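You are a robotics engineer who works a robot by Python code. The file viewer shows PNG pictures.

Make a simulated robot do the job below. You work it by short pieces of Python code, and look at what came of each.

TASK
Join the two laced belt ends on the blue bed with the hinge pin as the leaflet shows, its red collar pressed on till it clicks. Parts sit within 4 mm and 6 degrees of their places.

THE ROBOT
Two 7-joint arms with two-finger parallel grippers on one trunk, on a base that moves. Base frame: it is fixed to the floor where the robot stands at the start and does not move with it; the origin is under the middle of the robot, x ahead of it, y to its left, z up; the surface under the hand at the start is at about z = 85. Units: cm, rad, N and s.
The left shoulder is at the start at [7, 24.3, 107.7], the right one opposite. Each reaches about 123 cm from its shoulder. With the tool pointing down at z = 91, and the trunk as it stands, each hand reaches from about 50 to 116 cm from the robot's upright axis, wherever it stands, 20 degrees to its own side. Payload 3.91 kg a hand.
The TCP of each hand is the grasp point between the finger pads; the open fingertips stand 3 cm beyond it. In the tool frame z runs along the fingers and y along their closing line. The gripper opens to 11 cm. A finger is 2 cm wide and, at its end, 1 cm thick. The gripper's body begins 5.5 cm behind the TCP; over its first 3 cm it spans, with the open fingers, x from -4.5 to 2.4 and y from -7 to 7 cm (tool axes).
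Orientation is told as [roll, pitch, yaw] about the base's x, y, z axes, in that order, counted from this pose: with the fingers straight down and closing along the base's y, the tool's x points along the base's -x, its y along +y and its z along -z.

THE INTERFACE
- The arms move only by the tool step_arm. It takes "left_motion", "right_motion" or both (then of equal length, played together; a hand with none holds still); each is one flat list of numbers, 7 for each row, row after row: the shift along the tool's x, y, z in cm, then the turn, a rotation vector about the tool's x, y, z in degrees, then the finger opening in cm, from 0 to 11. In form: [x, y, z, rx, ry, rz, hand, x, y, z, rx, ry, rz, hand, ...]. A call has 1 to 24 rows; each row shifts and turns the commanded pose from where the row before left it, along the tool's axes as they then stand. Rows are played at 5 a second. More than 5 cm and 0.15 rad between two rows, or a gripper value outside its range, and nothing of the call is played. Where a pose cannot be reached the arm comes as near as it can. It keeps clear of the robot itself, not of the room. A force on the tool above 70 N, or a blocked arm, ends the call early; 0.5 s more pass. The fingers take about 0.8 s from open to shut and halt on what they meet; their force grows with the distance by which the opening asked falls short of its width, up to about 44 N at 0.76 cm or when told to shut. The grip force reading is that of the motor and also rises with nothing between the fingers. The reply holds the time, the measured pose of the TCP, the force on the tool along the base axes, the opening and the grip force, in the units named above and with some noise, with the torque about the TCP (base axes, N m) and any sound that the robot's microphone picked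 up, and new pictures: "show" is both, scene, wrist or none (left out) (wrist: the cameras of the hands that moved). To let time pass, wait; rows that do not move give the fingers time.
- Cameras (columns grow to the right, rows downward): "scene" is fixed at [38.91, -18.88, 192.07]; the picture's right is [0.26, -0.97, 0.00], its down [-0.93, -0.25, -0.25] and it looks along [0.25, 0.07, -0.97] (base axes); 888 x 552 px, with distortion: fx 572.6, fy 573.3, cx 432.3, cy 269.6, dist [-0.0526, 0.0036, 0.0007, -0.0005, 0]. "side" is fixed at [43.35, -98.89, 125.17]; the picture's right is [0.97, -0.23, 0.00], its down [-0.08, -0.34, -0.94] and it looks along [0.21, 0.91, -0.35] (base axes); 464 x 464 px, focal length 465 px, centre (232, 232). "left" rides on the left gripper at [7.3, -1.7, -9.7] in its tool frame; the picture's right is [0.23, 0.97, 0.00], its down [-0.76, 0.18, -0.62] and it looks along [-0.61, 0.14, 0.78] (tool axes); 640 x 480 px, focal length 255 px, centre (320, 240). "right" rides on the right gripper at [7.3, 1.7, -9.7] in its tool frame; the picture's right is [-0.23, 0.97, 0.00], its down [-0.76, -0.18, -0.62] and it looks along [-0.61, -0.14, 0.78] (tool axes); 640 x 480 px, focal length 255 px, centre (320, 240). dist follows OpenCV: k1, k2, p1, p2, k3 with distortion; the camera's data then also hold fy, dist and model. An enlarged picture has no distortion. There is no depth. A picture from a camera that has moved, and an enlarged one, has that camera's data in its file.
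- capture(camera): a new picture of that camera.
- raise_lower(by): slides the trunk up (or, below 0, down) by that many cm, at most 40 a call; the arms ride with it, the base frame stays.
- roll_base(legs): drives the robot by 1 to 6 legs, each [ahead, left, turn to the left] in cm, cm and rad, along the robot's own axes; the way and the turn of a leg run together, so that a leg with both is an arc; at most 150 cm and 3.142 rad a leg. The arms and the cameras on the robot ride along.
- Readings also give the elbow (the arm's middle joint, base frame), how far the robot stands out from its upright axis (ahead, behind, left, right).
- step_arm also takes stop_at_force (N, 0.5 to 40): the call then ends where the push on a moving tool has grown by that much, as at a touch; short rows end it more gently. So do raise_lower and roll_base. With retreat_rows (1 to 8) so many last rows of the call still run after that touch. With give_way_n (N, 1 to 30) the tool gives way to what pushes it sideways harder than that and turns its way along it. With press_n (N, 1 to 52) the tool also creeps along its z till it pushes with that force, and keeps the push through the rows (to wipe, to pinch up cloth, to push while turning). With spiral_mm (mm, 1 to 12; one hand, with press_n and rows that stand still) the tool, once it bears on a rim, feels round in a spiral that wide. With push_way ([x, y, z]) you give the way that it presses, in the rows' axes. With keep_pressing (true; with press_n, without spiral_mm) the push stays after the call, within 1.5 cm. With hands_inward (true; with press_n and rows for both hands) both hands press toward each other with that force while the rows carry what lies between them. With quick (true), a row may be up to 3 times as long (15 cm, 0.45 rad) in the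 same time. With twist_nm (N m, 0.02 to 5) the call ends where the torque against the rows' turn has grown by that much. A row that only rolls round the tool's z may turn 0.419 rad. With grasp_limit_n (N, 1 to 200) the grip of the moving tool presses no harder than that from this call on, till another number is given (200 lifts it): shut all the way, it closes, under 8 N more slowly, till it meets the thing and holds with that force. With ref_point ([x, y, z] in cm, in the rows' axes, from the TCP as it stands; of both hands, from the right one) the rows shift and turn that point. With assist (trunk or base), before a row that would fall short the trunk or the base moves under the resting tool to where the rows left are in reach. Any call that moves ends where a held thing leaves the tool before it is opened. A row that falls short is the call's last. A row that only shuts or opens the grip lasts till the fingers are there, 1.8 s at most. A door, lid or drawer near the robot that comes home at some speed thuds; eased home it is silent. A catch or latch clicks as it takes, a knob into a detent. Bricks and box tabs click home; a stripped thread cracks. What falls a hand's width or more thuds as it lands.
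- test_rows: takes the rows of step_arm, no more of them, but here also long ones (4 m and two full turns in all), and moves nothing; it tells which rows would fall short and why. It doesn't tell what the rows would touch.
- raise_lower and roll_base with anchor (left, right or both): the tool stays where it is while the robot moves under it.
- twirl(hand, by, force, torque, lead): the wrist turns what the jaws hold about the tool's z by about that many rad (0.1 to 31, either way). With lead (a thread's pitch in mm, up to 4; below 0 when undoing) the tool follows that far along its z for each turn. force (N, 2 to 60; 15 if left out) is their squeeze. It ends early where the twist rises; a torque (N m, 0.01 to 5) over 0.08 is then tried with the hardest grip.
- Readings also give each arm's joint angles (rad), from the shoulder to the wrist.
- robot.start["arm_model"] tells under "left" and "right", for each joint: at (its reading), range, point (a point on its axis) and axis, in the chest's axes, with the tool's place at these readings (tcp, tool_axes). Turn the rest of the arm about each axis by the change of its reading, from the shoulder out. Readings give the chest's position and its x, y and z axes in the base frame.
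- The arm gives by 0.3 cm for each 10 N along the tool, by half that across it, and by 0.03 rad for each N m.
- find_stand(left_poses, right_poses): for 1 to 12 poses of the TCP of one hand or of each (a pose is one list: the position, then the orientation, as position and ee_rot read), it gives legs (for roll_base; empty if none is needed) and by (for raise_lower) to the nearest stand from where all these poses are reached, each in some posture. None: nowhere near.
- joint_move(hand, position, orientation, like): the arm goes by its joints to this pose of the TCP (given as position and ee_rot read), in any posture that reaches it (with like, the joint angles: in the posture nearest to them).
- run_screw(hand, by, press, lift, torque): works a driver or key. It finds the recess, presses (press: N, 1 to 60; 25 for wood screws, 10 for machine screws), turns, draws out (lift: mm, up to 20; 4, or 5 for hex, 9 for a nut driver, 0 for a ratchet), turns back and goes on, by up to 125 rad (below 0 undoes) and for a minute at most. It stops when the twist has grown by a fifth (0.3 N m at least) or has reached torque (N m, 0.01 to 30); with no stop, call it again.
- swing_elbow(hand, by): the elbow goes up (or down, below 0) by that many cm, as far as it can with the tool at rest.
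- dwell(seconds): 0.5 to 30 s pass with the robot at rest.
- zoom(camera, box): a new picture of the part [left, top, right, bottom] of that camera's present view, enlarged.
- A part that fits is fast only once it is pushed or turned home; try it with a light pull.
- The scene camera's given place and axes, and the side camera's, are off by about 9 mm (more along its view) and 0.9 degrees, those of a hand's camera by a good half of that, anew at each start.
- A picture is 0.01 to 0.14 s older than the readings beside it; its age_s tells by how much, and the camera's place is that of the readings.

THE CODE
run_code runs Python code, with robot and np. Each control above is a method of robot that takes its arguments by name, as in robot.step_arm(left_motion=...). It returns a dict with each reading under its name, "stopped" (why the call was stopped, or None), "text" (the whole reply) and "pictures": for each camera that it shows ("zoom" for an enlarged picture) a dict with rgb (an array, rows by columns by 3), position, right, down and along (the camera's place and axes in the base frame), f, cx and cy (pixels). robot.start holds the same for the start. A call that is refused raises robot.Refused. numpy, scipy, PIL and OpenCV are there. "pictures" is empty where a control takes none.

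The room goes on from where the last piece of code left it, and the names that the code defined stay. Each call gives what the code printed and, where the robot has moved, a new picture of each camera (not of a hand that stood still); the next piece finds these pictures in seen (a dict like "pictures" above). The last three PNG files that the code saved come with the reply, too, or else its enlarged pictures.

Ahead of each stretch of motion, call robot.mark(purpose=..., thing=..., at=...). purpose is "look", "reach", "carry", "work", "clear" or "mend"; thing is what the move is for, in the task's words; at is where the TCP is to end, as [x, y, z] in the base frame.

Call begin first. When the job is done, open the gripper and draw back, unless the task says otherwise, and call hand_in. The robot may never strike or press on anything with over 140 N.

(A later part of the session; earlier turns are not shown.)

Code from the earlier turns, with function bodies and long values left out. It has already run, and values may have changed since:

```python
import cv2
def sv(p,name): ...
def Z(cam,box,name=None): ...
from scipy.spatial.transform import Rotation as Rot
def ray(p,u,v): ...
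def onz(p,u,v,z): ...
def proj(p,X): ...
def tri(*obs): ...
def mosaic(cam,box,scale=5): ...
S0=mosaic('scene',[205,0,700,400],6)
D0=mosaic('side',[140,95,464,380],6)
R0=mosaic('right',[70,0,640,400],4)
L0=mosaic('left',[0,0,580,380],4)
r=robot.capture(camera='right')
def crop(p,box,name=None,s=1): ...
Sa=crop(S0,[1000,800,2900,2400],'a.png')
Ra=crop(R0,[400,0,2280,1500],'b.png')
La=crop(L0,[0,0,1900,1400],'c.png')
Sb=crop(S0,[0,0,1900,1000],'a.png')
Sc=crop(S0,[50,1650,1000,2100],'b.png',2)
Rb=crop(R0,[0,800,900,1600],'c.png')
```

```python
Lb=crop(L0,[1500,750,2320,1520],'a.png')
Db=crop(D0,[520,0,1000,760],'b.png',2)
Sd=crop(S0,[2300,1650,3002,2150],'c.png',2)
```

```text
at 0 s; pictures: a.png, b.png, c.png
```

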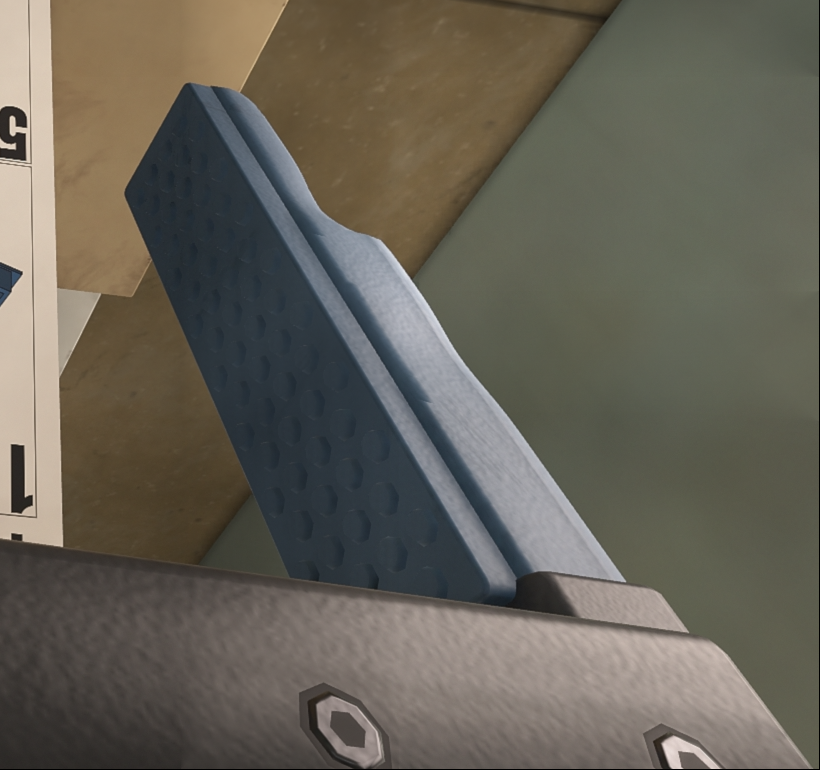

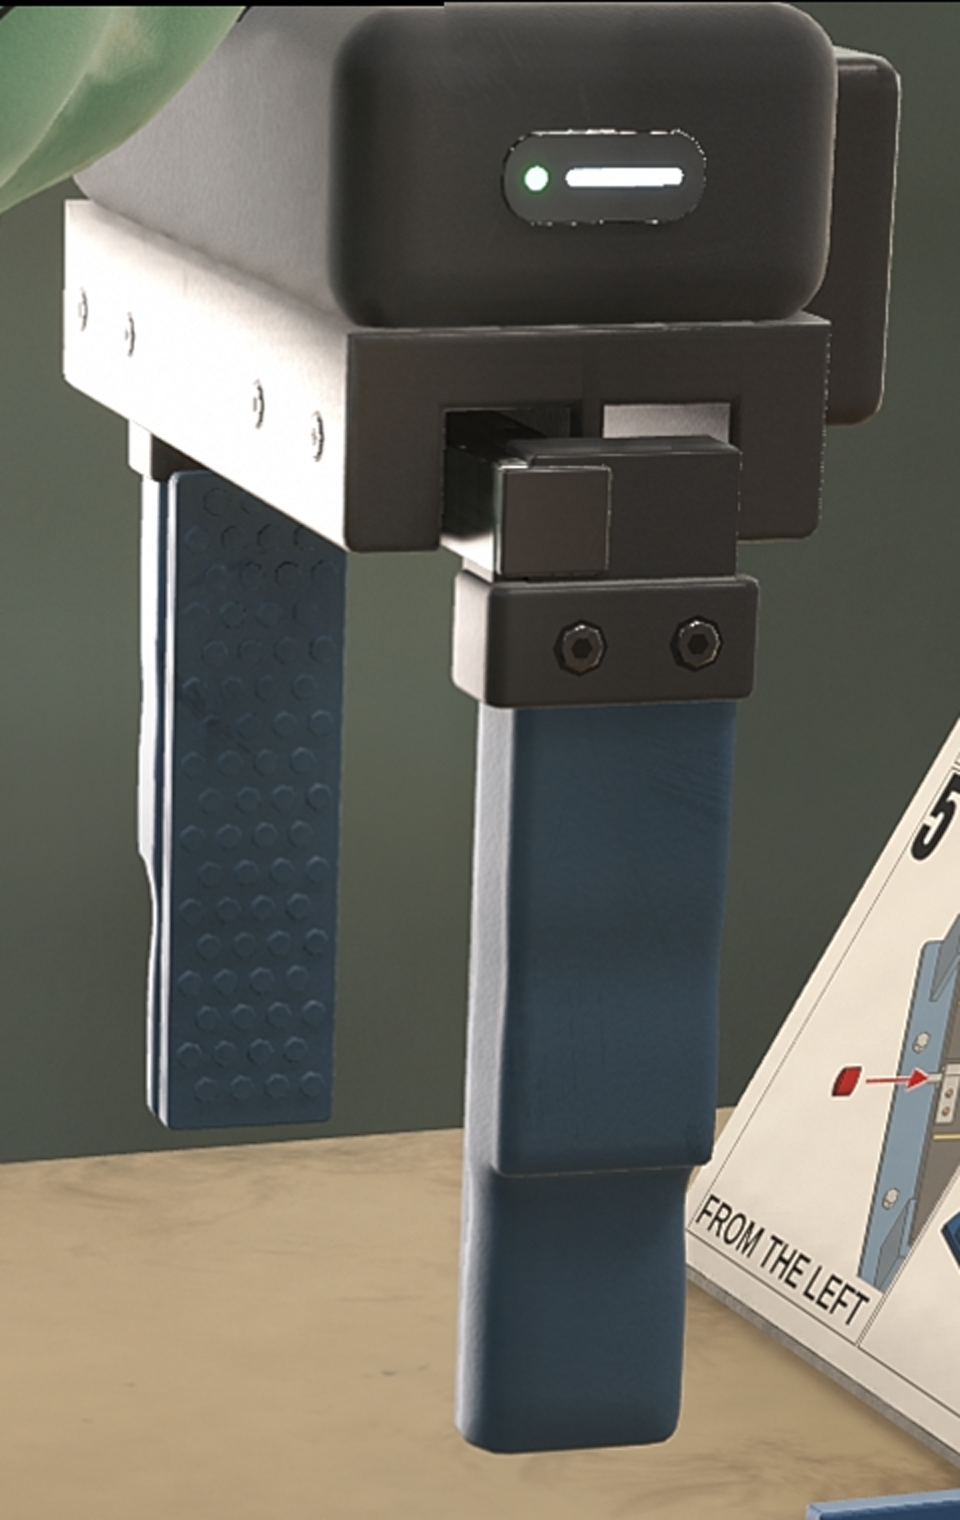

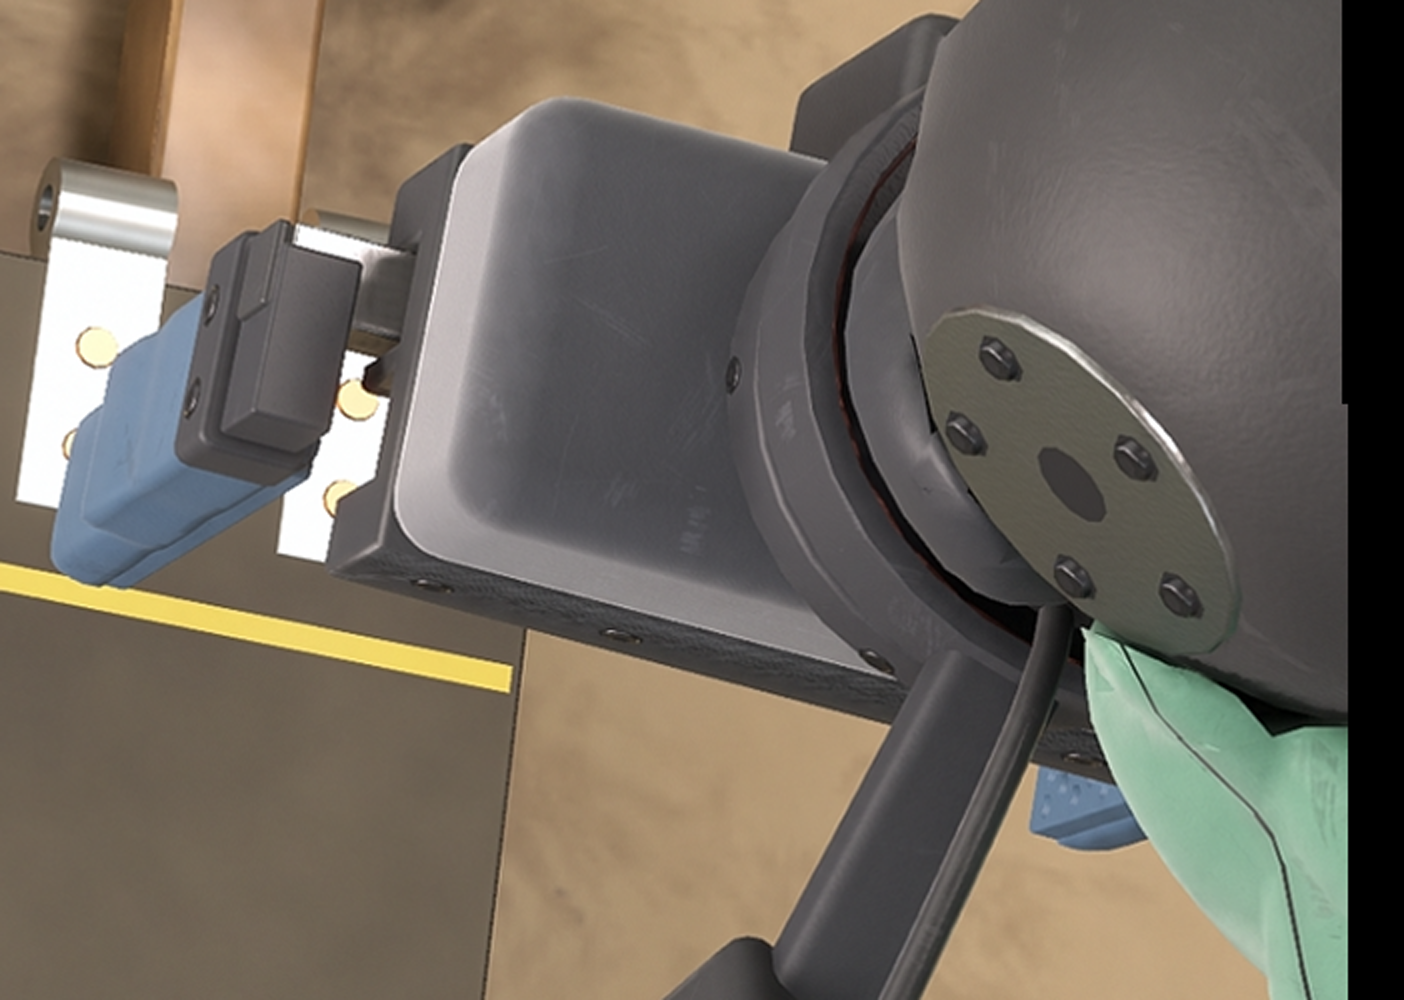

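```python
from scipy.optimize import least_squares
R0T=np.diag([-1.,1,-1])
def Rof(rpy): return Rot.from_euler('xyz',rpy).as_matrix()@R0T
def rpyof(R): return Rot.from_matrix(R@R0T.T).as_euler('xyz')
def rv(v): return cv2.Rodrigues(np.array(v,float))[0]
def Rz(a): c,s=np.cos(a),np.sin(a); return np.array([[c,-s,0],[s,c,0],[0,0,1]])
def pose(r,h): return np.array(r[h+'_position'],float),Rof(r[h+'_ee_rot'])
PAR={};PRI={};OBS=[]
def par(n,v,s=100.):
    v=np.atleast_1d(np.array(v,float));PAR[n]=v.copy();PRI[n]=(v.copy(),np.broadcast_to(np.array(s,float),v.shape).copy())
for c,k in(('scene',1),('side',1),('left',.6),('right',.6)):
    par('c_'+c,np.zeros(7),[.6*k,.6*k,1.*k,.012*k,.012*k,.012*k,.004])
def fix(p,P=None,cam=None):
    P=P or PAR; cam=cam or p['cam']; c=P['c_'+cam]
    A=np.stack([p['right'],p['down'],p['along']],1); o=np.array(p['position'])+A@c[:3]; A=A@rv(c[3:6])
    if p.get('shot') in P:
        d=P[p['shot']]; o=o+d[:3]; A=rv(d[3:])@A
    q=dict(p);q.update(position=o,right=A[:,0],down=A[:,1],along=A[:,2],f=p['f']*(1+c[6]));return q
def ob(p,uv,fn,name='',s=1.5): OBS.append((p,np.array(uv,float),fn,name,s))
par('bed',[70.7,-13.4,0.075]);par('zp',89.3);par('pw',7.3);par('g',1.2);par('L',14.7);par('L2',15.7);par('wi',10.1);par('wo',10.7);par('gu',11);par('hw',1.);par('hp',3.2)
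par('bolt',[6.5,11,-2.8]);par('plate',[15.7,12.2])
def B(u,v,z,P=None):
    P=P or PAR;b=P['bed'];return np.array([b[0],b[1],P['zp'][0]])+Rz(b[2])@np.array([float(np.squeeze(u)),float(np.squeeze(v)),float(np.squeeze(z))])
par('bN',[67.3,-38.7,0.06]);par('bF',[89.3,-37.5,0.06]);par('zb',89.3);par('bw',9.8);par('bl',13.7);par('bt',1.);par('riv',[8.9,3.96,-1.2,-2.8,0.15]);par('str',[-4.9,9.7])
def BT(n,u,v,z,P=None):
    P=P or PAR;b=P[n];return np.array([b[0],b[1],P['zb'][0]])+Rz(b[2])@np.array([float(np.squeeze(u)),float(np.squeeze(v)),float(np.squeeze(z))])
def rivl(i,j,P=None):
    r=(P or PAR)['riv'];return np.array([r[2+j],r[0]-i*r[1],r[4]])
def addriv(p,n,pts):
    for k,uv in enumerate(pts):
        if uv: ob(p,uv,lambda P,k=k:BT(n,*rivl(k//2,k%2,P),P),f'{n}riv{k}',1.0)
addriv(Sa,'bF',[(1067,297),(1060,341.5),(1189.5,320),(1182.5,365),(1312,343.5),(1305.5,389),(1435,367.5),(1429,413),(1558,391),(1552.5,436.5)])
addriv(Sa,'bN',[(961,945),(953,995.5),(1089.5,971),(1082,1021),(1219,997),(1212,1047.5),(1348.5,1023),None,(1478.5,1049),None])
addriv(D0,'bF',[(1430,1019.5),(1385,1025.5),(1507.5,1075),(1461,1081.5),(1592,1135.5),(1544,1142.5),(1684,1202),(1634.5,1210),(1785,1275),(1733.5,1283.5)])
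addriv(D0,'bN',[(769,1110),(717,1117),(822,1174.5),(767.5,1182),(880.5,1245),(823.5,1253.5),(944.5,1322.5),(885.5,1332),(1015.5,1408.5),(954,1419)])
addriv(Ra,'bN',[(1127,588.5),(1127.5,535),(988,626),(985,575),(857,662),(849.5,613),(731,696),(720.5,649.5),(611.5,728.5),(597,684)])
addriv(Ra,'bF',[(1118.5,1089),(1119,1063),(1021,1107),(1019.5,1082),(927,1124),(923.5,1100),(836.5,1141),(830.5,1117),(749,1157),(741.5,1134)])
def bc(p,n,uv,back,side,bot=0): ob(p,uv,lambda P:BT(n,-P['bl']*back,side*P['bw'],-bot*P['bt'],P),f'{n}c{back}{side}{bot}',2.5)
bc(Sa,'bF',(1653,375),0,-1);bc(Sa,'bF',(1607,783),1,-1);bc(Sa,'bF',(978,661),1,1);bc(Sa,'bN',(1527,1484),1,-1);bc(Sa,'bN',(861,1349),1,1)
bc(D0,'bN',(329,1159),1,1);bc(D0,'bN',(538,1581),1,-1);bc(D0,'bN',(1119,1473),0,-1);bc(D0,'bN',(539,1623),1,-1,1);bc(D0,'bN',(1117,1512),0,-1,1)
bc(D0,'bF',(1043,1061),1,1);bc(D0,'bF',(1421,1419),1,-1);bc(D0,'bF',(1904,1329),0,-1);bc(D0,'bF',(1419,1458),1,-1,1);bc(D0,'bF',(1899,1366),0,-1,1)
bc(Ra,'bN',(1179,24),1,1);bc(Ra,'bN',(365,324),1,-1);bc(Ra,'bN',(539,781),0,-1);bc(Ra,'bF',(606,957),1,-1);bc(Ra,'bF',(691,1183),0,-1)
def st(p,n,uv,side): ob(p,uv,lambda P:BT(n,P['str'][0],side*P['str'][1],0.02,P),f'{n}str{side}',1.5)
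st(Sa,'bF',(1024.5,400),1);st(Sa,'bF',(1632.5,517.5),-1);st(Sa,'bN',(915.5,1060),1);st(Sa,'bN',(1555.5,1189.5),-1)
st(D0,'bN',(635,1117),1);st(D0,'bN',(918,1504),-1);st(D0,'bF',(1309,1025.5),1);st(D0,'bF',(1735,1355.5),-1)
st(Ra,'bN',(1160,446),1);st(Ra,'bN',(491,644),-1);st(Ra,'bF',(1141,1021),1);st(Ra,'bF',(668,1112.5),-1)
def bp(p,uv,su,ku,sv_,kv,kz,s=2.): ob(p,uv,lambda P:B(su*P[ku],sv_*P[kv],{'p':0,'w':P['hw'],'b':-P['hp']}[kz],P),f'bed{su}{ku}{sv_}{kv}{kz}',s)
for a in [(Sa,(258,584),1,'g',1,'pw','p'),(Sa,(719,674),1,'g',-1,'pw','p'),(Sa,(240,658),-1,'g',1,'pw','p'),(Sa,(705,748),-1,'g',-1,'pw','p'),
 (Sa,(343,197),1,'L',1,'pw','p'),(Sa,(791,280),1,'L',-1,'pw','p'),(Sa,(253,138),1,'L2',1,'wo','w'),(Sa,(901,258),1,'L2',-1,'wo','w'),
 (Sa,(267,168),1,'L',1,'wi','w'),(Sa,(876,283),1,'L',-1,'wi','w'),(Sa,(220,275),1,'gu',1,'wo','w'),(Sa,(240,279),1,'gu',1,'wi','w'),(Sa,(855,395),1,'gu',-1,'wi','w'),(Sa,(876,399),1,'gu',-1,'wo','w'),
 (Sa,(66,927),-1,'gu',1,'wo','w'),(Sa,(87,930),-1,'gu',1,'wi','w'),(Sa,(734,1060),-1,'gu',-1,'wi','w'),(Sa,(756,1064),-1,'gu',-1,'wo','w'),
 (Sa,(29,1082),-1,'L2',1,'wo','w'),(Sa,(728,1225),-1,'L2',-1,'wo','w'),(Sa,(58,1055),-1,'L',1,'wi','w'),(Sa,(712,1188),-1,'L',-1,'wi','w'),
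 (D0,(655,832),-1,'g',1,'pw','p'),(D0,(808,989),-1,'g',-1,'pw','p'),(D0,(717,825),1,'g',1,'pw','p'),(D0,(878,980),1,'g',-1,'pw','p'),(D0,(876,1073),1,'g',-1,'pw','b'),(D0,(806,1083),-1,'g',-1,'pw','b'),
 (D0,(1053,790),1,'L',1,'pw','p'),(D0,(1254,934),1,'L',-1,'pw','p'),(D0,(240,820),-1,'L2',1,'wo','w'),(D0,(384,1065),-1,'L2',-1,'wo','w'),(D0,(548,1045),-1,'gu',-1,'wo','w'),(D0,(379,812),-1,'gu',1,'wi','w'),
 (D0,(1199,961),1,'gu',-1,'wo','w'),(D0,(1337,945),1,'L2',-1,'wo','w'),(D0,(928,757),1,'gu',1,'wi','w'),
 (Ra,(1413,650),-1,'g',-1,'pw','p'),(Ra,(1397,717),1,'g',-1,'pw','p'),(Ra,(1351,611),-1,'g',-1,'pw','b'),(Ra,(1340,679),1,'g',-1,'pw','b'),(Ra,(1766,936),1,'L',1,'pw','p'),
 (Ra,(1393,98),-1,'L2',-1,'wo','w'),(Ra,(1359,343),-1,'gu',-1,'wo','w'),(Ra,(1388,335),-1,'gu',-1,'wi','w'),(Ra,(1417,144),-1,'L',-1,'wi','w'),
 (La,(667,335),1,'L',1,'pw','p'),(La,(181,247),1,'L',-1,'pw','p'),(La,(763,392),1,'L2',1,'wo','w'),(La,(65,269),1,'L2',-1,'wo','w'),(La,(719,208),1,'gu',1,'wi','w'),(La,(738,354),1,'L',1,'wi','w')]: bp(*a)
for p,uv,su,s_ in[(Sa,(191.5,431),1,1),(Sa,(847.5,556),1,-1),(Sa,(98,830.5),-1,1),(Sa,(774,965),-1,-1),(Ra,(1261.5,473),-1,-1),(La,(774,52.5),1,1)]:
    ob(p,uv,lambda P,su=su,s_=s_:B(su*P['bolt'][0],s_*P['bolt'][1],P['bolt'][2],P),'bolt',1.2)
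def free(n,obs,s=1.5):
    par(n,tri(*[(fix(p),*uv) for p,uv in obs])[0])
    for p,uv in obs: ob(p,uv,lambda P:P[n],n,s)
free('arrow',[(Sa,(716,743.5)),(Ra,(1331,651))])
free('arrow2',[(Sa,(790,699)),(Ra,(1261,718)),(D0,(926,1104))])
free('collar',[(Sa,(981.5,123)),(Ra,(1167.5,1130)),(La,(178,463)),(D0,(1544,1027))])
free('lf1',[(Sb,(1591,899)),(La,(541,479)),(D0,(1293,908))])
free('lf2',[(Sb,(451,691)),(La,(1527,639))])
free('lf3',[(Sb,(1721,117)),(D0,(1679,279))])
free('lf4',[(Sb,(1528,589)),(La,(546,726)),(D0,(1392,626))])
free('lf5',[(Sb,(1489,868)),(La,(634,505)),(D0,(1249,862))])
free('lf6',[(Sb,(1263,827)),(La,(841,538)),(D0,(1149,795))])
free('lf7',[(Sb,(991,773)),(La,(1079,580)),(D0,(1045,720))])
free('lf8',[(Sb,(912,450)),(La,(1109,828)),(D0,(1146,482))])
free('lf9',[(Sb,(845,94)),(La,(1126,1119)),(D0,(1251,255))])
free('lf10',[(Sb,(412,326)),(La,(1531,913)),(D0,(996,386))],2.5)
free('pinhead',[(Sc,(1686,514)),(D0,(185,833))],3)
free('pintip',[(Sc,(232,210)),(D0,(98,660))],3)
# gripper
SH={}
def shot(name,r,h):
    SH[name]=pose(r,h);par(name,np.zeros(6),[.03]*3+[.002]*3)
def TP(name,x,P=None):
    P=P or PAR;p,R=SH[name];d=P[name];return p+d[:3]+rv(d[3:])@R@np.array(x,float)
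shot('r0',robot.start,'right');shot('l0',robot.start,'left')
par('scr',[2.25,2.3,4.3,-6.5],[.3,1,1,1]);par('tip',[1.0,5.5,3.0],[.1,.04,.06])
def screw(k,P): s=P['scr'];return [s[0],[-s[2],-s[1],s[1],s[2]][k],s[3]]
def osc(p,sh,k,uv,s): ob(p,uv,lambda P:TP(sh,screw(k,P),P),f'{sh}scr{k}',s)
def otip(p,sh,sx,sy,uv,s,w=11.): ob(p,uv,lambda P:TP(sh,[sx*P['tip'][0],sy*(P['tip'][1]-5.5+w/2),P['tip'][2]],P),f'{sh}tip{sx}{sy}',s)
osc(Rb,'r0',0,(144,743),5);osc(Rb,'r0',1,(495,704),5);osc(Ra,'r0',2,(1138,1389),5);osc(Ra,'r0',3,(1670,1330),5)
osc(La,'l0',0,(248,1303),5);osc(La,'l0',1,(793,1362),5);osc(Lb,'l0',2,(345,731),6)
for k,uv in enumerate([(317,436),(257,404),(129,334),(81,310)]): osc(Db,'r0',k,uv,3)
osc(Sd,'r0',3,(431,585),3);osc(Sd,'r0',2,(621,636),3);osc(Sd,'r0',1,(1082,758),4)
osc(Sb,'l0',0,(569,274),1.5);osc(Sb,'l0',1,(479,252),1.5);osc(Sb,'l0',3,(176,178),1.5)
otip(Rb,'r0',1,-1,(613,48),4);otip(Rb,'r0',-1,-1,(674,159),4);otip(Ra,'r0',1,1,(1072,672),4);otip(Ra,'r0',-1,1,(1063,812),4)
otip(La,'l0',1,-1,(823,646),4);otip(La,'l0',-1,-1,(830,790),4);otip(Lb,'l0',1,1,(186,81),4);otip(Lb,'l0',-1,1,(123,193),4)
otip(Db,'r0',1,1,(168,1130),5);otip(Db,'r0',-1,1,(331,1122),5);otip(Sd,'r0',1,-1,(1029,832),5)
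def solve(show=3.,only=None):
    names=[n for n in PAR if only is None or n in only];idx=np.cumsum([0]+[len(PAR[n]) for n in names])
    def unpack(x):
        P=dict(PAR);P.update({n:x[idx[i]:idx[i+1]] for i,n in enumerate(names)});return P
    class Spy(dict):
        def __getitem__(s,k): s.used.add(k);return dict.__getitem__(s,k)
    dep={n:[] for n in names}
    for j,(p,uv,fn,nm,s) in enumerate(OBS):
        sp=Spy(PAR);sp.used=set();fn(sp);fix(p,sp)
        for n in sp.used:
            if n in dep: dep[n].append(j)
    def res(P,js):
        cache={};out=[]
        for j in js:
            p,uv,fn,nm,s=OBS[j]
            if id(p) not in cache: cache[id(p)]=fix(p,P)
            out.append((proj(cache[id(p)],fn(P))-uv)/s)
        return np.array(out).reshape(-1,2)
    x=np.concatenate([PAR[n] for n in names]);x0=np.concatenate([PRI[n][0] for n in names]);sg=np.concatenate([PRI[n][1] for n in names])
    al=range(len(OBS))
    for it in range(8):
        r=res(unpack(x),al);J=np.zeros((len(OBS),2,len(x)))
        for i,n in enumerate(names):
            if not dep[n]: continue
            for k in range(idx[i],idx[i+1]):
                y=x.copy();y[k]+=1e-5;J[dep[n],:,k]=(res(unpack(y),dep[n])-r[dep[n]])/1e-5
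        w=np.ones(len(OBS)) if it<2 else 1/np.sqrt(np.maximum(1,np.linalg.norm(r,axis=1)/2))
        A=np.vstack([(J*w[:,None,None]).reshape(-1,len(x)),np.diag(1/sg)]);b=np.concatenate([(r*w[:,None]).ravel(),(x-x0)/sg])
        x=x-np.linalg.lstsq(A,b,rcond=None)[0]
    PAR.update(unpack(x));r=res(PAR,al);sd=np.sqrt(np.diag(np.linalg.inv(A.T@A)))
    global SD;SD={n:sd[idx[i]:idx[i+1]] for i,n in enumerate(names)}
    print('rms',np.sqrt((r**2).mean()))
    for o,e in zip(OBS,r):
        if np.linalg.norm(e)>show: print('  ',o[0]['cam'],o[3],e*o[4])
solve()
np.set_printoptions(precision=3)
for n in PAR: print(n,PAR[n],'+-',SD[n])
```

```text
rms 0.49673851967735244
c_scene [-0.26   0.565  1.464  0.004  0.    -0.004 -0.002] +- [0.11  0.114 0.214 0.001 0.001 0.001 0.002]
c_side [-0.774 -0.889  0.182 -0.013  0.012 -0.006 -0.01 ] +- [0.089 0.088 0.224 0.001 0.001 0.001 0.002]
c_left [ 0.291 -0.154  1.062 -0.005  0.004 -0.001  0.005] +- [0.035 0.054 0.077 0.002 0.001 0.001 0.003]
c_right [-0.658 -0.289  0.988  0.002 -0.005 -0.007 -0.002] +- [0.036 0.052 0.076 0.001 0.001 0.001 0.002]
bed [ 70.945 -13.328   0.066] +- [0.049 0.036 0.001]
zp [88.763] +- [0.092]
pw [7.481] +- [0.018]
g [1.241] +- [0.019]
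L [15.06] +- [0.027]
L2 [16.111] +- [0.029]
wi [10.118] +- [0.02]
wo [10.773] +- [0.02]
gu [11.069] +- [0.022]
hw [0.849] +- [0.031]
hp [3.316] +- [0.05]
bolt [ 7.022 11.04  -2.827] +- [0.019 0.021 0.051]
plate [15.7 12.2] +- [100. 100.]
bN [ 67.711 -38.96    0.064] +- [0.055 0.043 0.001]
bF [ 89.705 -37.496   0.061] +- [0.069 0.051 0.001]
zb [89.316] +- [0.087]
bw [9.97] +- [0.024]
bl [13.958] +- [0.042]
bt [1.123] +- [0.04]
riv [ 9.03   4.009 -1.203 -2.805  0.112] +- [0.019 0.006 0.034 0.034 0.02 ]
str [-4.995  9.831] +- [0.036 0.019]
arrow [ 71.469 -21.286  85.507] +- [0.072 0.058 0.143]
arrow2 [ 73.577 -23.249  85.495] +- [0.062 0.055 0.105]
collar [ 94.77  -24.653  86.636] +- [0.079 0.056 0.101]
lf1 [ 92.491 -11.666  85.883] +- [0.079 0.056 0.107]
lf2 [89.662 28.572 85.906] +- [0.235 0.221 0.528]
lf3 [105.546 -10.642 108.738] +- [0.089 0.059 0.099]
lf4 [97.632 -7.623 95.346] +- [0.079 0.053 0.099]
lf5 [92.49  -8.035 86.308] +- [0.08  0.057 0.108]
lf6 [91.974 -0.151 86.216] +- [0.083 0.059 0.113]
lf7 [91.427  9.418 86.296] +- [0.089 0.068 0.122]
lf8 [96.84  12.61  96.016] +- [0.094 0.066 0.116]
lf9 [102.108  15.052 105.465] +- [0.1   0.064 0.108]
lf10 [96.421 29.236 96.818] +- [0.139 0.132 0.176]
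pinhead [52.634  0.563 87.509] +- [0.069 0.07  0.163]
pintip [51.265 24.176 87.089] +- [0.079 0.113 0.199]
r0 [ 0.004  0.001  0.014 -0.004  0.    -0.   ] +- [0.029 0.03  0.029 0.001 0.002 0.002]
l0 [ 0.    -0.001 -0.008 -0.001 -0.     0.   ] +- [0.029 0.03  0.029 0.002 0.002 0.002]
scr [ 2.343  2.514  4.587 -6.42 ] +- [0.034 0.013 0.017 0.072]
tip [0.982 5.556 2.978] +- [0.018 0.024 0.059]
at 0 s; pictures: none, as the robot has not moved
```

```python
def toB(X):
    b=PAR['bed'];return Rz(-b[2])@(np.array(X)-[b[0],b[1],0])
def toBT(n,X):
    b=PAR[n];return Rz(-b[2])@(np.array(X)-[b[0],b[1],PAR['zb'][0]])
def onplane(p,u,v,X0,n):
    o,d=ray(p,u,v);return o+d*((X0-o)@n)/(d@n)
fS,fD,fR,fL=fix(Sa),fix(D0),fix(Ra),fix(La)
zr=PAR['zb'][0]-1.15
for uv in[(1085,700),(1158,715),(1063,860),(1135,860),(1398,765),(1470,775),(1378,920),(1452,920),(966,1385),(1054,1400),(1300,1480),(1382,1495),(1163,222),(1230,232),(1463,277),(1531,288)]:
    X=onz(fS,*uv,zr);print('rail',X,toB(X),toBT('bF',X),toBT('bN',X))
print('rail foot',tri((fD,448,1638),(fS,1283,1483)), 'rail top',tri((fD,445,1530),(fS,1381,1496)))
# loop faces
for n,i,uv in[('bN',4,(1115,1438)),('bN',3,(1039,1350)),('bN',2,(970,1271)),('bF',4,(1874,1299))]:
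    X0=BT(n,0,9.03-4.009*i-0.9,0);nn=Rz(PAR[n][2])[:,1]
    print('hole',toBT(n,onplane(fD,*uv,X0,nn)))
X0=BT('bN',0,9.03-4.009*4-0.9,0);nn=Rz(PAR['bN'][2])[:,1]
for uv in[(1101,1439),(1129,1436),(1145,1433),(1115,1466),(1116,1409)]: print(toBT('bN',onplane(fD,*uv,X0,nn)))
# housing
p0,Rr=SH['r0']
for p,uv in[(fix(Db),(347,551)),(fix(Db),(348,334)),(fix(Db),(64,378)),(fix(Db),(65,200)),(fR,(1735,1143)),(fix(Rb),(122,605))]:
    print('housing',Rr.T@(onplane(p,*uv,TP('r0',[2.3,0,0]),Rr[:,0])-p0))
for p,uv in[(fR,(1333,762)),(fR,(1250,755)),(fR,(1170,672)),(fR,(1450,865)),(fR,(1722,1078)),(fix(Db),(497,1172)),(fix(Db),(490,1450)),(fix(Db),(513,712)),(fix(Db),(490,706))]:
    print('finger',Rr.T@(onplane(p,*uv,TP('r0',[1.1,0,0]),Rr[:,0])-p0))
AM=robot.start['arm_model']
def chest(r): return np.array(r['chest position']),np.array(r['chest axes']).T
def fk(h,q,ch):
    m=AM[h];R=np.eye(3);t=np.zeros(3);pts=[];axs=[]
    for a,pt,ax,qi in zip(m['at'],m['point'],m['axis'],q):
        pt=np.array(pt);ax=np.array(ax)/np.linalg.norm(ax)
        pts.append(R@pt+t);axs.append(R@ax)
        Ri=rv(ax*(qi-a));t=t+R@(pt-Ri@pt);R=R@Ri
    c,C=ch
    return c+C@(R@m['tcp']+t),C@R@np.array(m['tool_axes']).T,np.array([c+C@p for p in pts]),np.array([C@a for a in axs])
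CH=chest(robot.start)
for h in('left','right'):
    o=fk(h,robot.start[h+'_joint angles'],CH);print(o[0],rpyof(o[1]),o[2])
```

```text
rail [ 75.138 -32.201  88.166] [  2.931 -19.109  88.166] [-14.215   6.179  -1.15 ] [ 7.843  6.272 -1.15 ]
rail [ 75.265 -34.545  88.166] [  2.903 -21.457  88.166] [-14.232   3.831  -1.15 ] [ 7.821  3.924 -1.15 ]
rail [ 69.806 -32.65   88.166] [ -2.418 -19.203  88.166] [-19.564   6.058  -1.15 ] [ 2.494  6.163 -1.15 ]
rail [ 70.407 -34.833  88.166] [ -1.964 -21.421  88.166] [-19.099   3.842  -1.15 ] [ 2.954  3.947 -1.15 ]
rail [ 75.661 -42.219  88.166] [  2.788 -29.14   88.166] [-14.307  -3.853  -1.15 ] [ 7.726 -3.76  -1.15 ]
rail [ 75.942 -44.479  88.166] [  2.918 -31.414  88.166] [-14.166  -6.126  -1.15 ] [ 7.862 -6.033 -1.15 ]
rail [ 70.525 -42.569  88.166] [ -2.36  -29.148  88.166] [-19.455  -3.887  -1.15 ] [ 2.578 -3.781 -1.15 ]
rail [ 71.139 -44.802  88.166] [ -1.895 -31.417  88.166] [-18.979  -6.153  -1.15 ] [ 3.049 -6.049 -1.15 ]
rail [ 53.03  -33.324  88.166] [-19.202 -18.763  88.166] [-36.35    6.413  -1.15 ] [-14.291   6.56   -1.15 ]
rail [ 53.296 -35.981  88.166] [-19.114 -21.432  88.166] [-36.248   3.745  -1.15 ] [-14.195   3.892  -1.15 ]
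rail [ 52.929 -43.598  88.166] [-19.985 -29.007  88.166] [-37.081  -3.834  -1.15 ] [-15.047  -3.686  -1.15 ]
rail [ 53.145 -46.051  88.166] [-19.932 -31.47   88.166] [-37.016  -6.297  -1.15 ] [-14.988  -6.148  -1.15 ]
rail [ 92.024 -31.179  88.166] [ 19.848 -19.21   88.166] [ 2.702  6.163 -1.15 ] [24.76   6.214 -1.15 ]
rail [ 92.26  -33.392  88.166] [ 19.936 -21.433  88.166] [ 2.802  3.94  -1.15 ] [24.854  3.991 -1.15 ]
rail [ 92.717 -41.124  88.166] [ 19.879 -29.179  88.166] [ 2.784 -3.806 -1.15 ] [24.817 -3.755 -1.15 ]
rail [ 92.925 -43.356  88.166] [ 19.939 -31.42   88.166] [ 2.854 -6.047 -1.15 ] [24.883 -5.996 -1.15 ]
rail foot (array([ 53.444, -44.198,  83.73 ]), array([0.128, 0.128])) rail top (array([ 53.128, -46.033,  88.157]), array([0.018, 0.018]))
hole [ 1.005 -7.906 -0.566]
hole [ 1.01  -3.897 -0.537]
hole [ 1.004  0.112 -0.52 ]
hole [ 0.94  -7.906 -0.486]
[ 0.632 -7.906 -0.524]
[ 1.377 -7.906 -0.58 ]
[ 1.802 -7.906 -0.576]
[ 1.079 -7.906 -1.363]
[ 0.957 -7.906  0.246]
housing [ 2.296 -5.476 -5.568]
housing [ 2.296 -5.303 -7.482]
housing [ 2.296  5.559 -5.543]
housing [ 2.296  5.605 -7.426]
housing [ 2.296  5.526 -5.547]
housing [ 2.296 -5.437 -5.573]
finger [ 1.096  6.84  -0.102]
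finger [1.096 6.288 0.277]
finger [1.096 6.357 2.248]
finger [ 1.096  6.811 -1.843]
finger [ 1.096  6.912 -4.258]
finger [ 1.096 -6.913 -0.051]
finger [ 1.096 -7.045  2.628]
finger [ 1.096 -6.83  -4.323]
finger [ 1.096 -6.156 -4.243]
[ 81.209  15.703 121.31 ] [-0.001 -0.009 -0.001] [[  7.011  15.61  107.69 ]
 [  7.011  24.27  107.689]
 [ 20.33   33.136 110.374]
 [ 53.06   50.879 118.222]
 [ 63.989  41.154 125.627]
 [ 81.036  15.732 140.312]
 [ 81.084  15.721 134.812]]
[ 58.527 -43.787 112.176] [-0.001 -0.008 -0.   ] [[  7.011 -15.56  107.681]
 [  7.012 -24.23  107.682]
 [ 11.834 -39.719 107.489]
 [ 26.184 -74.92  108.832]
 [ 38.145 -66.765 116.542]
 [ 58.372 -43.763 131.179]
 [ 58.415 -43.77  125.678]]
at 0 s; pictures: none, as the robot has not moved
```

```python
def Rx(a): c,s=np.cos(a),np.sin(a); return np.array([[1,0,0],[0,c,-s],[0,s,c]])
def Ry(a): c,s=np.cos(a),np.sin(a); return np.array([[c,0,s],[0,1,0],[-s,0,c]])
D=np.pi/180
def rvec(R): return Rot.from_matrix(R).as_rotvec()
def ik(h,p,R,q0,ch,it=80):
    q=np.array(q0,float);rg=np.array(AM[h]['range'])
    for _ in range(it):
        t,Rt,pts,axs=fk(h,q,ch)
        e=np.concatenate([(p-t)/30,rvec(R@Rt.T)])
        if np.linalg.norm(e)<1e-4: break
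        J=np.vstack([np.cross(axs,t-pts).T/30,axs.T])
        dq=J.T@np.linalg.solve(J@J.T+1e-3*np.eye(6),e)
        lock=((q<=rg[:,0])&(dq<0))|((q>=rg[:,1])&(dq>0))
        if lock.any():
            J[:,lock]=0;dq=J.T@np.linalg.solve(J@J.T+1e-3*np.eye(6),e)
        dq*=min(1,.4/np.abs(dq).max());q=np.clip(q+dq,rg[:,0],rg[:,1])
    return q,np.linalg.norm(e),pts
def allik(h,p,R,ch,n=40):
    rg=np.array(AM[h]['range']);rs=np.random.RandomState(0);out=[]
    for i in range(n):
        q,e,pts=ik(h,p,R,rs.uniform(rg[:,0],rg[:,1]),ch)
        if e<1e-3: out.append((q,pts[3]))
    return sorted(out,key=lambda o:o[1][1])
TH=1.15
G_R=Rx(np.pi/2)@R0T   # tool axes in belt frame
G_p=np.array([-6.3,-10.9,-TH/2])
def belt_on_rails(n,th):
    b=PAR[n];R=Rz(b[2])@Rx(-th);piv=np.array([0,6.1,-TH])
    return BT(n,*piv)-R@piv,R
def belt_on_bed(far,th,du=0,dv=0,dz=0):
    Rb=Rz(PAR['bed'][2]+(np.pi if far else 0));R=Rb@Rx(-th);piv=np.array([0,7.45,-TH])
    return B(0,0,0)+Rb@np.array([-1+du,7.45+dv,dz])-R@piv,R
def hand(bp_,g=None):
    gp,gR=g or (G_p,G_R);return bp_[0]+bp_[1]@gp,bp_[1]@gR
np.set_printoptions(precision=2)
for nm,P_ in[('pickF',hand(belt_on_rails('bF',7*D))),('placeF',hand(belt_on_bed(1,7*D))),('pickN',hand(belt_on_rails('bN',7*D))),('placeN',hand(belt_on_bed(0,11*D)))]:
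    print(nm,P_[0],rpyof(P_[1]))
    for q,el in allik('right',*P_,CH,30): print('   ',q,el)
```

```text
pickF [ 84.07 -48.57  90.81] [1.45 0.   0.06]
    [ 1.41  1.06 -1.62  1.18 -0.11  1.49  2.95] [ 36.19 -69.67 102.9 ]
    [ 1.19  1.05 -1.25  1.18  2.86 -1.51 -0.07] [ 35.41 -69.31  97.71]
    [ 1.62  1.04 -1.96  1.18  0.06  1.48  2.84] [ 37.39 -69.12 107.78]
    [ 1.84  0.96 -2.37  1.18 -2.85 -1.51 -0.46] [ 39.71 -67.01 113.96]
    [ 1.85  0.95 -2.4   1.18 -2.84 -1.51 -0.47] [ 39.87 -66.83 114.31]
    [ 1.87  0.94 -2.44  1.18 -2.81 -1.52 -0.48] [ 40.22 -66.44 115.03]
    [ 1.89  0.92 -2.48  1.18 -2.78 -1.53 -0.5 ] [ 40.56 -66.05 115.69]
    [ 0.87  0.92 -0.64  1.18 -0.62  1.62 -3.  ] [ 35.48 -65.82  87.74]
    [ 0.87  0.92 -0.64  1.18 -0.62  1.62 -3.  ] [ 35.48 -65.82  87.74]
    [ 1.92  0.9  -2.56  1.18  0.41  1.54  2.61] [ 41.2  -65.29 116.85]
    [ 0.79  0.82 -0.39  1.18 -0.79  1.7  -2.91] [ 36.39 -62.65  83.21]
    [-1.15  2.33  0.38  1.18 -2.58 -1.59 -0.63] [ 43.31 -62.53 120.07]
    [-1.15  2.33  0.38  1.18 -2.58 -1.59 -0.63] [ 43.32 -62.53 120.07]
    [ 0.75  0.73 -0.22  1.18  2.22 -1.77  0.3 ] [ 37.44 -59.76  80.29]
    [-1.1   2.56 -0.02  1.18  0.89  1.75  2.33] [ 48.79 -54.22 124.82]
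    [ 0.73  0.58  0.03  1.18 -1.13  1.91 -2.75] [ 39.97 -53.9   76.51]
    [ 0.74  0.53  0.11  1.18 -1.2   1.96 -2.73] [ 40.94 -51.87  75.69]
    [ 0.74  0.52  0.13  1.18 -1.21  1.97 -2.73] [ 41.21 -51.32  75.51]
    [ 0.74  0.51  0.14  1.18  1.92 -1.98  0.42] [ 41.29 -51.16  75.46]
    [ 0.74  0.49  0.16  1.18 -1.25  2.   -2.72] [ 41.7  -50.34  75.22]
placeF [77.52 -2.17 91.57] [ 1.45  0.   -3.08]
    [ 0.61 -0.34 -0.41  1.49  1.38  2.01 -0.62] [38.81 -4.64 68.39]
    [ 0.61 -0.35 -0.4   1.49 -1.77 -2.    2.53] [38.62 -4.33 68.4 ]
    [ 0.61 -0.35 -0.4   1.49  1.37  1.99 -0.61] [38.5  -4.11 68.41]
    [ 0.61 -0.36 -0.39  1.49 -1.78 -1.99  2.53] [38.33 -3.81 68.43]
    [ 0.61 -0.36 -0.39  1.49  1.36  1.99 -0.61] [38.32 -3.79 68.43]
    [ 0.6  -0.36 -0.39  1.49 -1.78 -1.99  2.53] [38.3  -3.77 68.43]
    [ 0.6  -0.38 -0.37  1.49  1.34  1.96 -0.61] [37.7  -2.71 68.52]
    [ 0.59 -0.39 -0.36  1.49  1.33  1.95 -0.6 ] [37.57 -2.48 68.54]
    [ 0.59 -0.39 -0.36  1.49  1.33  1.95 -0.6 ] [37.45 -2.27 68.57]
    [ 0.59 -0.4  -0.35  1.49 -1.82 -1.94  2.54] [37.31 -2.04 68.59]
    [ 0.59 -0.4  -0.35  1.49  1.32  1.94 -0.6 ] [37.28 -1.97 68.61]
    [ 0.59 -0.4  -0.35  1.49 -1.82 -1.94  2.54] [37.26 -1.94 68.61]
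pickN [ 62.11 -50.04  90.81] [ 1.45 -0.    0.06]
    [ 1.3   1.47 -1.55  1.73 -0.14  1.35  2.92] [ 15.58 -77.7  105.36]
    [ 0.8   1.46 -1.01  1.73 -0.2   1.36  2.98] [ 14.97 -77.62 102.76]
    [ 2.2   1.41 -2.57  1.73 -0.    1.34  2.78] [ 17.5  -77.28 111.48]
    [ 0.37  1.39 -0.49  1.73  2.85 -1.39 -0.07] [ 14.19 -77.11  98.19]
    [ 0.15  1.19 -0.09  1.73 -0.5   1.47 -3.  ] [ 13.8  -74.34  88.14]
    [-0.65  1.98  0.06  1.73 -2.86 -1.38 -0.65] [ 23.24 -73.71 122.74]
    [-0.65  2.    0.04  1.73 -2.84 -1.39 -0.67] [ 23.7  -73.34 123.42]
    [-0.67  2.2  -0.13  1.73 -2.65 -1.47 -0.87] [ 29.45 -68.24 130.  ]
    [ 0.17  0.92  0.15  1.73 -0.73  1.64 -2.77] [ 16.08 -67.68  76.57]
    [ 0.21  0.8   0.24  1.73 -0.82  1.73 -2.67] [ 18.15 -63.64  72.17]
    [ 0.24  0.72  0.29  1.73 -0.88  1.8  -2.61] [ 19.83 -60.71  69.69]
    [ 0.24  0.71  0.3   1.73  2.25 -1.81  0.54] [ 20.04 -60.35  69.42]
    [-0.8   2.55 -0.38  1.73  0.8   1.7   1.97] [ 40.93 -55.7  135.92]
    [ 0.31  0.55  0.42  1.73  2.14 -1.96  0.65] [ 24.24 -53.83  65.66]
    [ 0.32  0.55  0.42  1.73 -1.    1.96 -2.49] [ 24.32 -53.72  65.62]
    [ 0.34  0.51  0.45  1.73 -1.03  2.   -2.46] [ 25.48 -52.05  64.98]
    [ 0.34  0.51  0.45  1.73 -1.03  2.   -2.46] [ 25.63 -51.83  64.9 ]
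    [2.16 0.3  2.52 1.73 1.02 1.99 1.74] [ 50.97 -42.32 133.73]
    [2.15 0.29 2.51 1.73 1.03 2.01 1.73] [ 51.44 -41.63 133.41]
    [ 2.15  0.29  2.51  1.73 -2.11 -2.01 -1.41] [ 51.44 -41.63 133.42]
placeN [ 64.36 -24.24  92.83] [1.38 0.   0.07]
    [ 1.66  1.23 -1.9   2.   -0.12  0.84  2.99] [ 28.33 -74.06 108.44]
    [ 1.68  1.23 -1.93  2.   -0.11  0.84  2.98] [ 28.4  -74.02 108.76]
    [ 1.02  1.22 -1.14  2.   -0.44  0.91 -3.  ] [ 26.33 -73.88  97.68]
    [ 0.69  1.12 -0.71  2.   -0.65  1.   -2.82] [ 25.41 -71.91  89.6 ]
    [ 2.13  1.09 -2.5   2.    0.23  0.86  2.67] [ 31.35 -71.21 119.47]
    [ 2.17  1.07 -2.56  2.   -2.86 -0.87 -0.52] [ 31.81 -70.59 120.86]
    [ 2.17  1.07 -2.56  2.   -2.86 -0.87 -0.52] [ 31.82 -70.58 120.88]
    [ 2.17  1.07 -2.56  2.   -2.86 -0.87 -0.52] [ 31.84 -70.56 120.93]
    [ 2.17  1.06 -2.56  2.   -2.86 -0.87 -0.52] [ 31.85 -70.54 120.98]
    [-0.96  2.09  0.56  2.   -2.84 -0.87 -0.54] [ 32.03 -70.29 121.5 ]
    [ 0.51  0.99 -0.45  2.    2.33 -1.11  0.47] [ 25.06 -68.63  82.35]
    [ 0.48  0.95 -0.39  2.    2.29 -1.15  0.5 ] [ 25.06 -67.37  80.27]
    [ 0.41  0.8  -0.22  2.   -0.99  1.28 -2.53] [ 25.39 -62.58  74.07]
    [ 0.39  0.73 -0.15  2.   -1.04  1.35 -2.49] [ 25.76 -59.77  71.29]
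    [ 0.37  0.52  0.01  2.   -1.18  1.55 -2.39] [ 27.34 -51.12  65.23]
    [ 0.38  0.38  0.11  2.   -1.27  1.69 -2.33] [ 28.89 -44.58  62.45]
    [ 0.41  0.2   0.23  2.    1.77 -1.88  0.86] [ 31.36 -35.72  60.63]
    [ 0.43  0.13  0.28  2.    1.74 -1.95  0.87] [ 32.35 -32.51  60.48]
    [ 0.43  0.13  0.28  2.   -1.41  1.96 -2.27] [ 32.49 -32.08  60.48]
    [ 0.44  0.09  0.31  2.   -1.43  2.   -2.26] [ 33.07 -30.29  60.53]
at 0 s; pictures: none, as the robot has not moved
```

```python
def rows_from(p0,R0_,poses,ws):
    out=[];p,R=p0,R0_
    if np.isscalar(ws): ws=[ws]*len(poses)
    for (pn,Rn),w in zip(poses,ws):
        out+=list(R.T@(pn-p))+list(rvec(R.T@Rn)/D)+[float(w)];p,R=pn,Rn
    return [float(x) for x in out]
def lerp(a,b,t): return a[0]+(b[0]-a[0])*t,a[1]@rv(rvec(a[1].T@b[1])*t)
def sh(P_,d): return P_[0]+np.array(d,float),P_[1]
def carry_poses(n,g,N=8,lift=8):
    a=belt_on_rails(n,7*D);b=belt_on_bed(1,7*D);c=np.array([-6.3,-3,0])
    ca=a[0]+a[1]@c;cb=b[0]+b[1]@c;out=[]
    for t in np.linspace(0,1,N+1):
        R=Rz(PAR[n][2]+t*(PAR['bed'][2]-np.pi-PAR[n][2]))@Rx(-7*D)
        out.append(hand((ca+(cb-ca)*t+[0,0,lift]-R@c,R),g))
    return [hand(a,g)]+out+[hand(b,g)]
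P0=pose(robot.start,'right')
for n,dg,up,left in[('bN',15,40,0),('bN',0,40,15),('bF',0,20,0)]:
    g=(G_p,Rz(dg*D)@G_R)
    ps=[sh(p,[0,-left,-up]) for p in carry_poses(n,g)]
    r=robot.test_rows(right_motion=rows_from(*P0,ps,6))
    print(n,dg,up,left,r['text']);print(r.keys())
print(robot.find_stand(right_poses=[list(p)+list(rpyof(R)) for p,R in [hand(belt_on_rails('bN',7*D)),hand(belt_on_bed(1,7*D))]])['text'])
s0=dict(robot.start['pictures']['scene'],cam='scene');l0=dict(robot.start['pictures']['left'],cam='left')
print(onz(fix(s0),0,62,0),onz(fix(s0),45,0,0),onz(fix(l0),640,32,0),onz(fix(l0),425,325,0))
print('table',[onz(fix(s0),*uv,85) for uv in[(142,312),(745,99),(720,432)]])
```

```text
bN 15 40 0 right hand would fall short: row 1, 2, 3, 6, 7, 8, 9, 10, 11 (row 1: joint 6, 7 at its end (1 is at the shoulder); short by 15.4 cm and 0.384 rad; another posture of the arm reaches the last pose; with assist the robot looks for a place from which the rows are in reach)
dict_keys(['stopped', 'text', 'right hand would fall short', 'pictures'])
bN 0 40 15 right hand would fall short: row 1, 2, 3, 6, 7, 8, 9, 10, 11 (row 1: joint 7 at its end (1 is at the shoulder); short by 32.9 cm and 0.733 rad; another posture of the arm reaches the last pose; with assist the robot looks for a place from which the rows are in reach)
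dict_keys(['stopped', 'text', 'right hand would fall short', 'pictures'])
bF 0 20 0 right hand would fall short: row 1, 6, 7, 8, 9, 10, 11 (row 1: joint 6, 7 at its end (1 is at the shoulder); short by 2.2 cm and 0.07 rad; the last pose is in reach with the trunk moved by -20.0 cm; with assist the robot looks for a place from which the rows are in reach)
dict_keys(['stopped', 'text', 'right hand would fall short', 'pictures'])
legs: []
by: 0.0
[123.33 175.58   0.  ] [153.65 171.2    0.  ] [ 45.99 136.79   0.  ] [249.51 151.11   0.  ]
table [array([43.62, 38.94, 85.  ]), array([118.63, -64.27,  85.  ]), array([ 50.72, -68.52,  85.  ])]
at 0 s; pictures: scene, side
```

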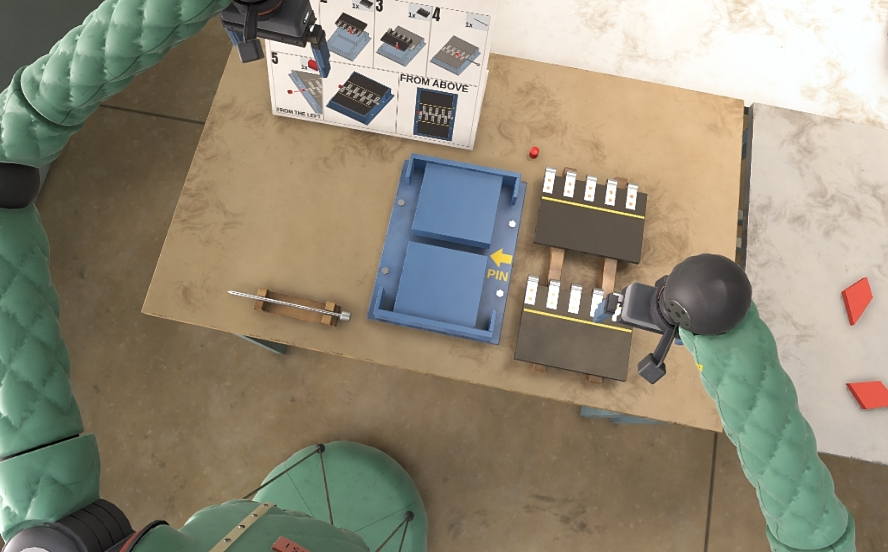

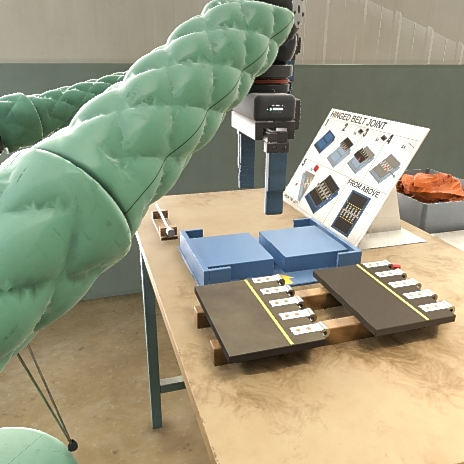

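```python
def margin(h,q):
    rg=np.array(AM[h]['range']);return np.minimum(q-rg[:,0],rg[:,1]-q).min()
def chs(up=0,left=0,ahead=0,turn=0): return Rz(turn)@CH[0]+[ahead,left,up],Rz(turn)@CH[1]
def sweep(h,p,R,q0,ch,n=60,step=.05):
    q,e,pts=ik(h,p,R,q0,ch)
    if e>1e-3: return []
    out=[(q,pts[3])]
    for sgn in(1,-1):
        qq=q.copy();prev=None
        for i in range(n):
            t,Rt,pts,axs=fk(h,qq,ch);J=np.vstack([np.cross(axs,t-pts).T/30,axs.T]);nv=np.linalg.svd(J)[2][-1]
            nv=nv*sgn if prev is None else nv*np.sign(nv@prev);prev=nv
            q2,e,pts=ik(h,p,R,qq+nv*step,ch,10)
            if e>1e-3 or margin(h,q2)<=1e-6: break
            qq=q2;out.append((qq,pts[3]))
    return out
G_Rd=G_R@Rz(np.pi)
for dg in(0,15,25):
  g=(G_p,Rz(dg*D)@G_Rd)
  for up,left in[(20,0),(40,0),(20,20),(40,20),(20,35),(40,35)]:
    line=f'{dg} up{up} left{left}:'
    for nm,P_,q0 in[('pickF',hand(belt_on_rails('bF',7*D),g),[1.2,1,-1.3,1.2,0,1.5,-.2]),('pickN',hand(belt_on_rails('bN',7*D),g),[1.2,1,-1.3,1.2,0,1.5,-.2]),('placeF',hand(belt_on_bed(1,7*D),g),[.6,-.2,-.4,1.2,-1.5,-1.8,-.6])]:
        s=[o for o in sweep('right',*P_,q0,chs(up,left)) if o[1][2]>97]
        if s:
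            q,el=max(s,key=lambda o:margin('right',o[0]));line+=f' {nm} m={margin("right",q):.2f}'+(f' {q} {el.round(0)}' if nm=='placeF' else '')
        else: line+=f' {nm} none'
    print(line)
```

```text
0 up20 left0: pickF m=0.46 pickN m=0.67 placeF none
0 up40 left0: pickF none pickN m=0.59 placeF m=0.07 [ 0.45 -0.33 -0.33  0.91 -1.53 -1.94  0.18] [ 32.  -6. 104.]
0 up20 left20: pickF none pickN m=0.26 placeF none
0 up40 left20: pickF none pickN m=0.10 placeF m=0.25 [ 0.33 -0.15 -0.2   1.2  -1.51 -1.74  0.04] [28.  4. 98.]
0 up20 left35: pickF none pickN none placeF none
0 up40 left35: pickF none pickN none placeF m=0.39 [ 0.3  -0.   -0.12  1.28 -1.41 -1.62 -0.  ] [27. 11. 97.]
15 up20 left0: pickF m=0.16 pickN m=0.44 placeF none
15 up40 left0: pickF none pickN m=0.38 placeF m=0.19 [ 0.39 -0.2  -0.56  1.08 -1.39 -1.82  0.12] [ 30. -12. 100.]
15 up20 left20: pickF none pickN m=0.04 placeF none
15 up40 left20: pickF none pickN none placeF m=0.30 [ 0.31  0.07 -0.51  1.34 -1.25 -1.71  0.04] [27. -6. 97.]
15 up20 left35: pickF none pickN none placeF none
15 up40 left35: pickF none pickN none placeF m=0.44 [ 0.25  0.21 -0.37  1.41 -1.17 -1.56  0.02] [24.  1. 97.]
25 up20 left0: pickF none pickN m=0.30 placeF none
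25 up40 left0: pickF none pickN m=0.26 placeF m=0.28 [ 0.36 -0.11 -0.67  1.19 -1.32 -1.72  0.1 ] [ 29. -16.  99.]
25 up20 left20: pickF none pickN none placeF none
25 up40 left20: pickF none pickN none placeF m=0.39 [ 0.29  0.16 -0.6   1.42 -1.17 -1.62  0.05] [ 25. -11.  97.]
25 up20 left35: pickF none pickN none placeF m=0.02 [ 0.72  0.75 -1.11  1.81 -0.47 -1.98  0.14] [ 36. -24.  97.]
25 up40 left35: pickF none pickN none placeF m=0.56 [ 0.22  0.29 -0.43  1.48 -1.11 -1.45  0.04] [22. -3. 97.]
at 0 s; pictures: none, as the robot has not moved
```

```python
for n,dg,up,left in[('bN',15,40,0),('bN',20,40,0),('bN',25,40,0),('bN',10,40,0),('bN',0,40,15),('bN',20,35,0)]:
    g=(G_p,Rz(dg*D)@G_Rd)
    ps=[sh(p,[0,-left,-up]) for p in carry_poses(n,g)]
    # approach: roll the wrist the positive way
    mid1=(P0[0]+[0,-3,-up*.6],P0[1]@Rz(70*D)); 
    pre=sh(ps[0],[0,-5,8])
    r=robot.test_rows(right_motion=rows_from(*P0,[mid1,pre]+ps,6))
    print(n,dg,up,left,r['text'])
```

```text
bN 15 40 0 right hand would fall short: row 12, 13 (row 12: joint 6, 7 at its end (1 is at the shoulder); short by 6.9 cm and 0.401 rad; another posture of the arm reaches the last pose; with assist the robot looks for a place from which the rows are in reach)
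bN 20 40 0 right hand would fall short: row 12, 13 (row 12: joint 6, 7 at its end (1 is at the shoulder); short by 5.0 cm and 0.297 rad; another posture of the arm reaches the last pose; with assist the robot looks for a place from which the rows are in reach)
bN 25 40 0 right hand would fall short: row 12 (row 12: joint 6, 7 at its end (1 is at the shoulder); short by 2.9 cm and 0.157 rad; another posture of the arm reaches the last pose; with assist the robot looks for a place from which the rows are in reach)
bN 10 40 0 right hand would fall short: row 11, 12, 13 (row 11: joint 6, 7 at its end (1 is at the shoulder); short by 2.3 cm and 0.122 rad; another posture of the arm reaches the last pose; with assist the robot looks for a place from which the rows are in reach)
bN 0 40 15 right hand would fall short: row 11, 12, 13 (row 11: joint 6, 7 at its end (1 is at the shoulder); short by 2.4 cm and 0.122 rad; another posture of the arm reaches the last pose; with assist the robot looks for a place from which the rows are in reach)
bN 20 35 0 right hand would fall short: row 11, 12, 13 (row 11: joint 6, 7 at its end (1 is at the shoulder); short by 0.8 cm and 0.052 rad; another posture of the arm reaches the last pose; with assist the robot looks for a place from which the rows are in reach)
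at 0 s; pictures: scene, side
```

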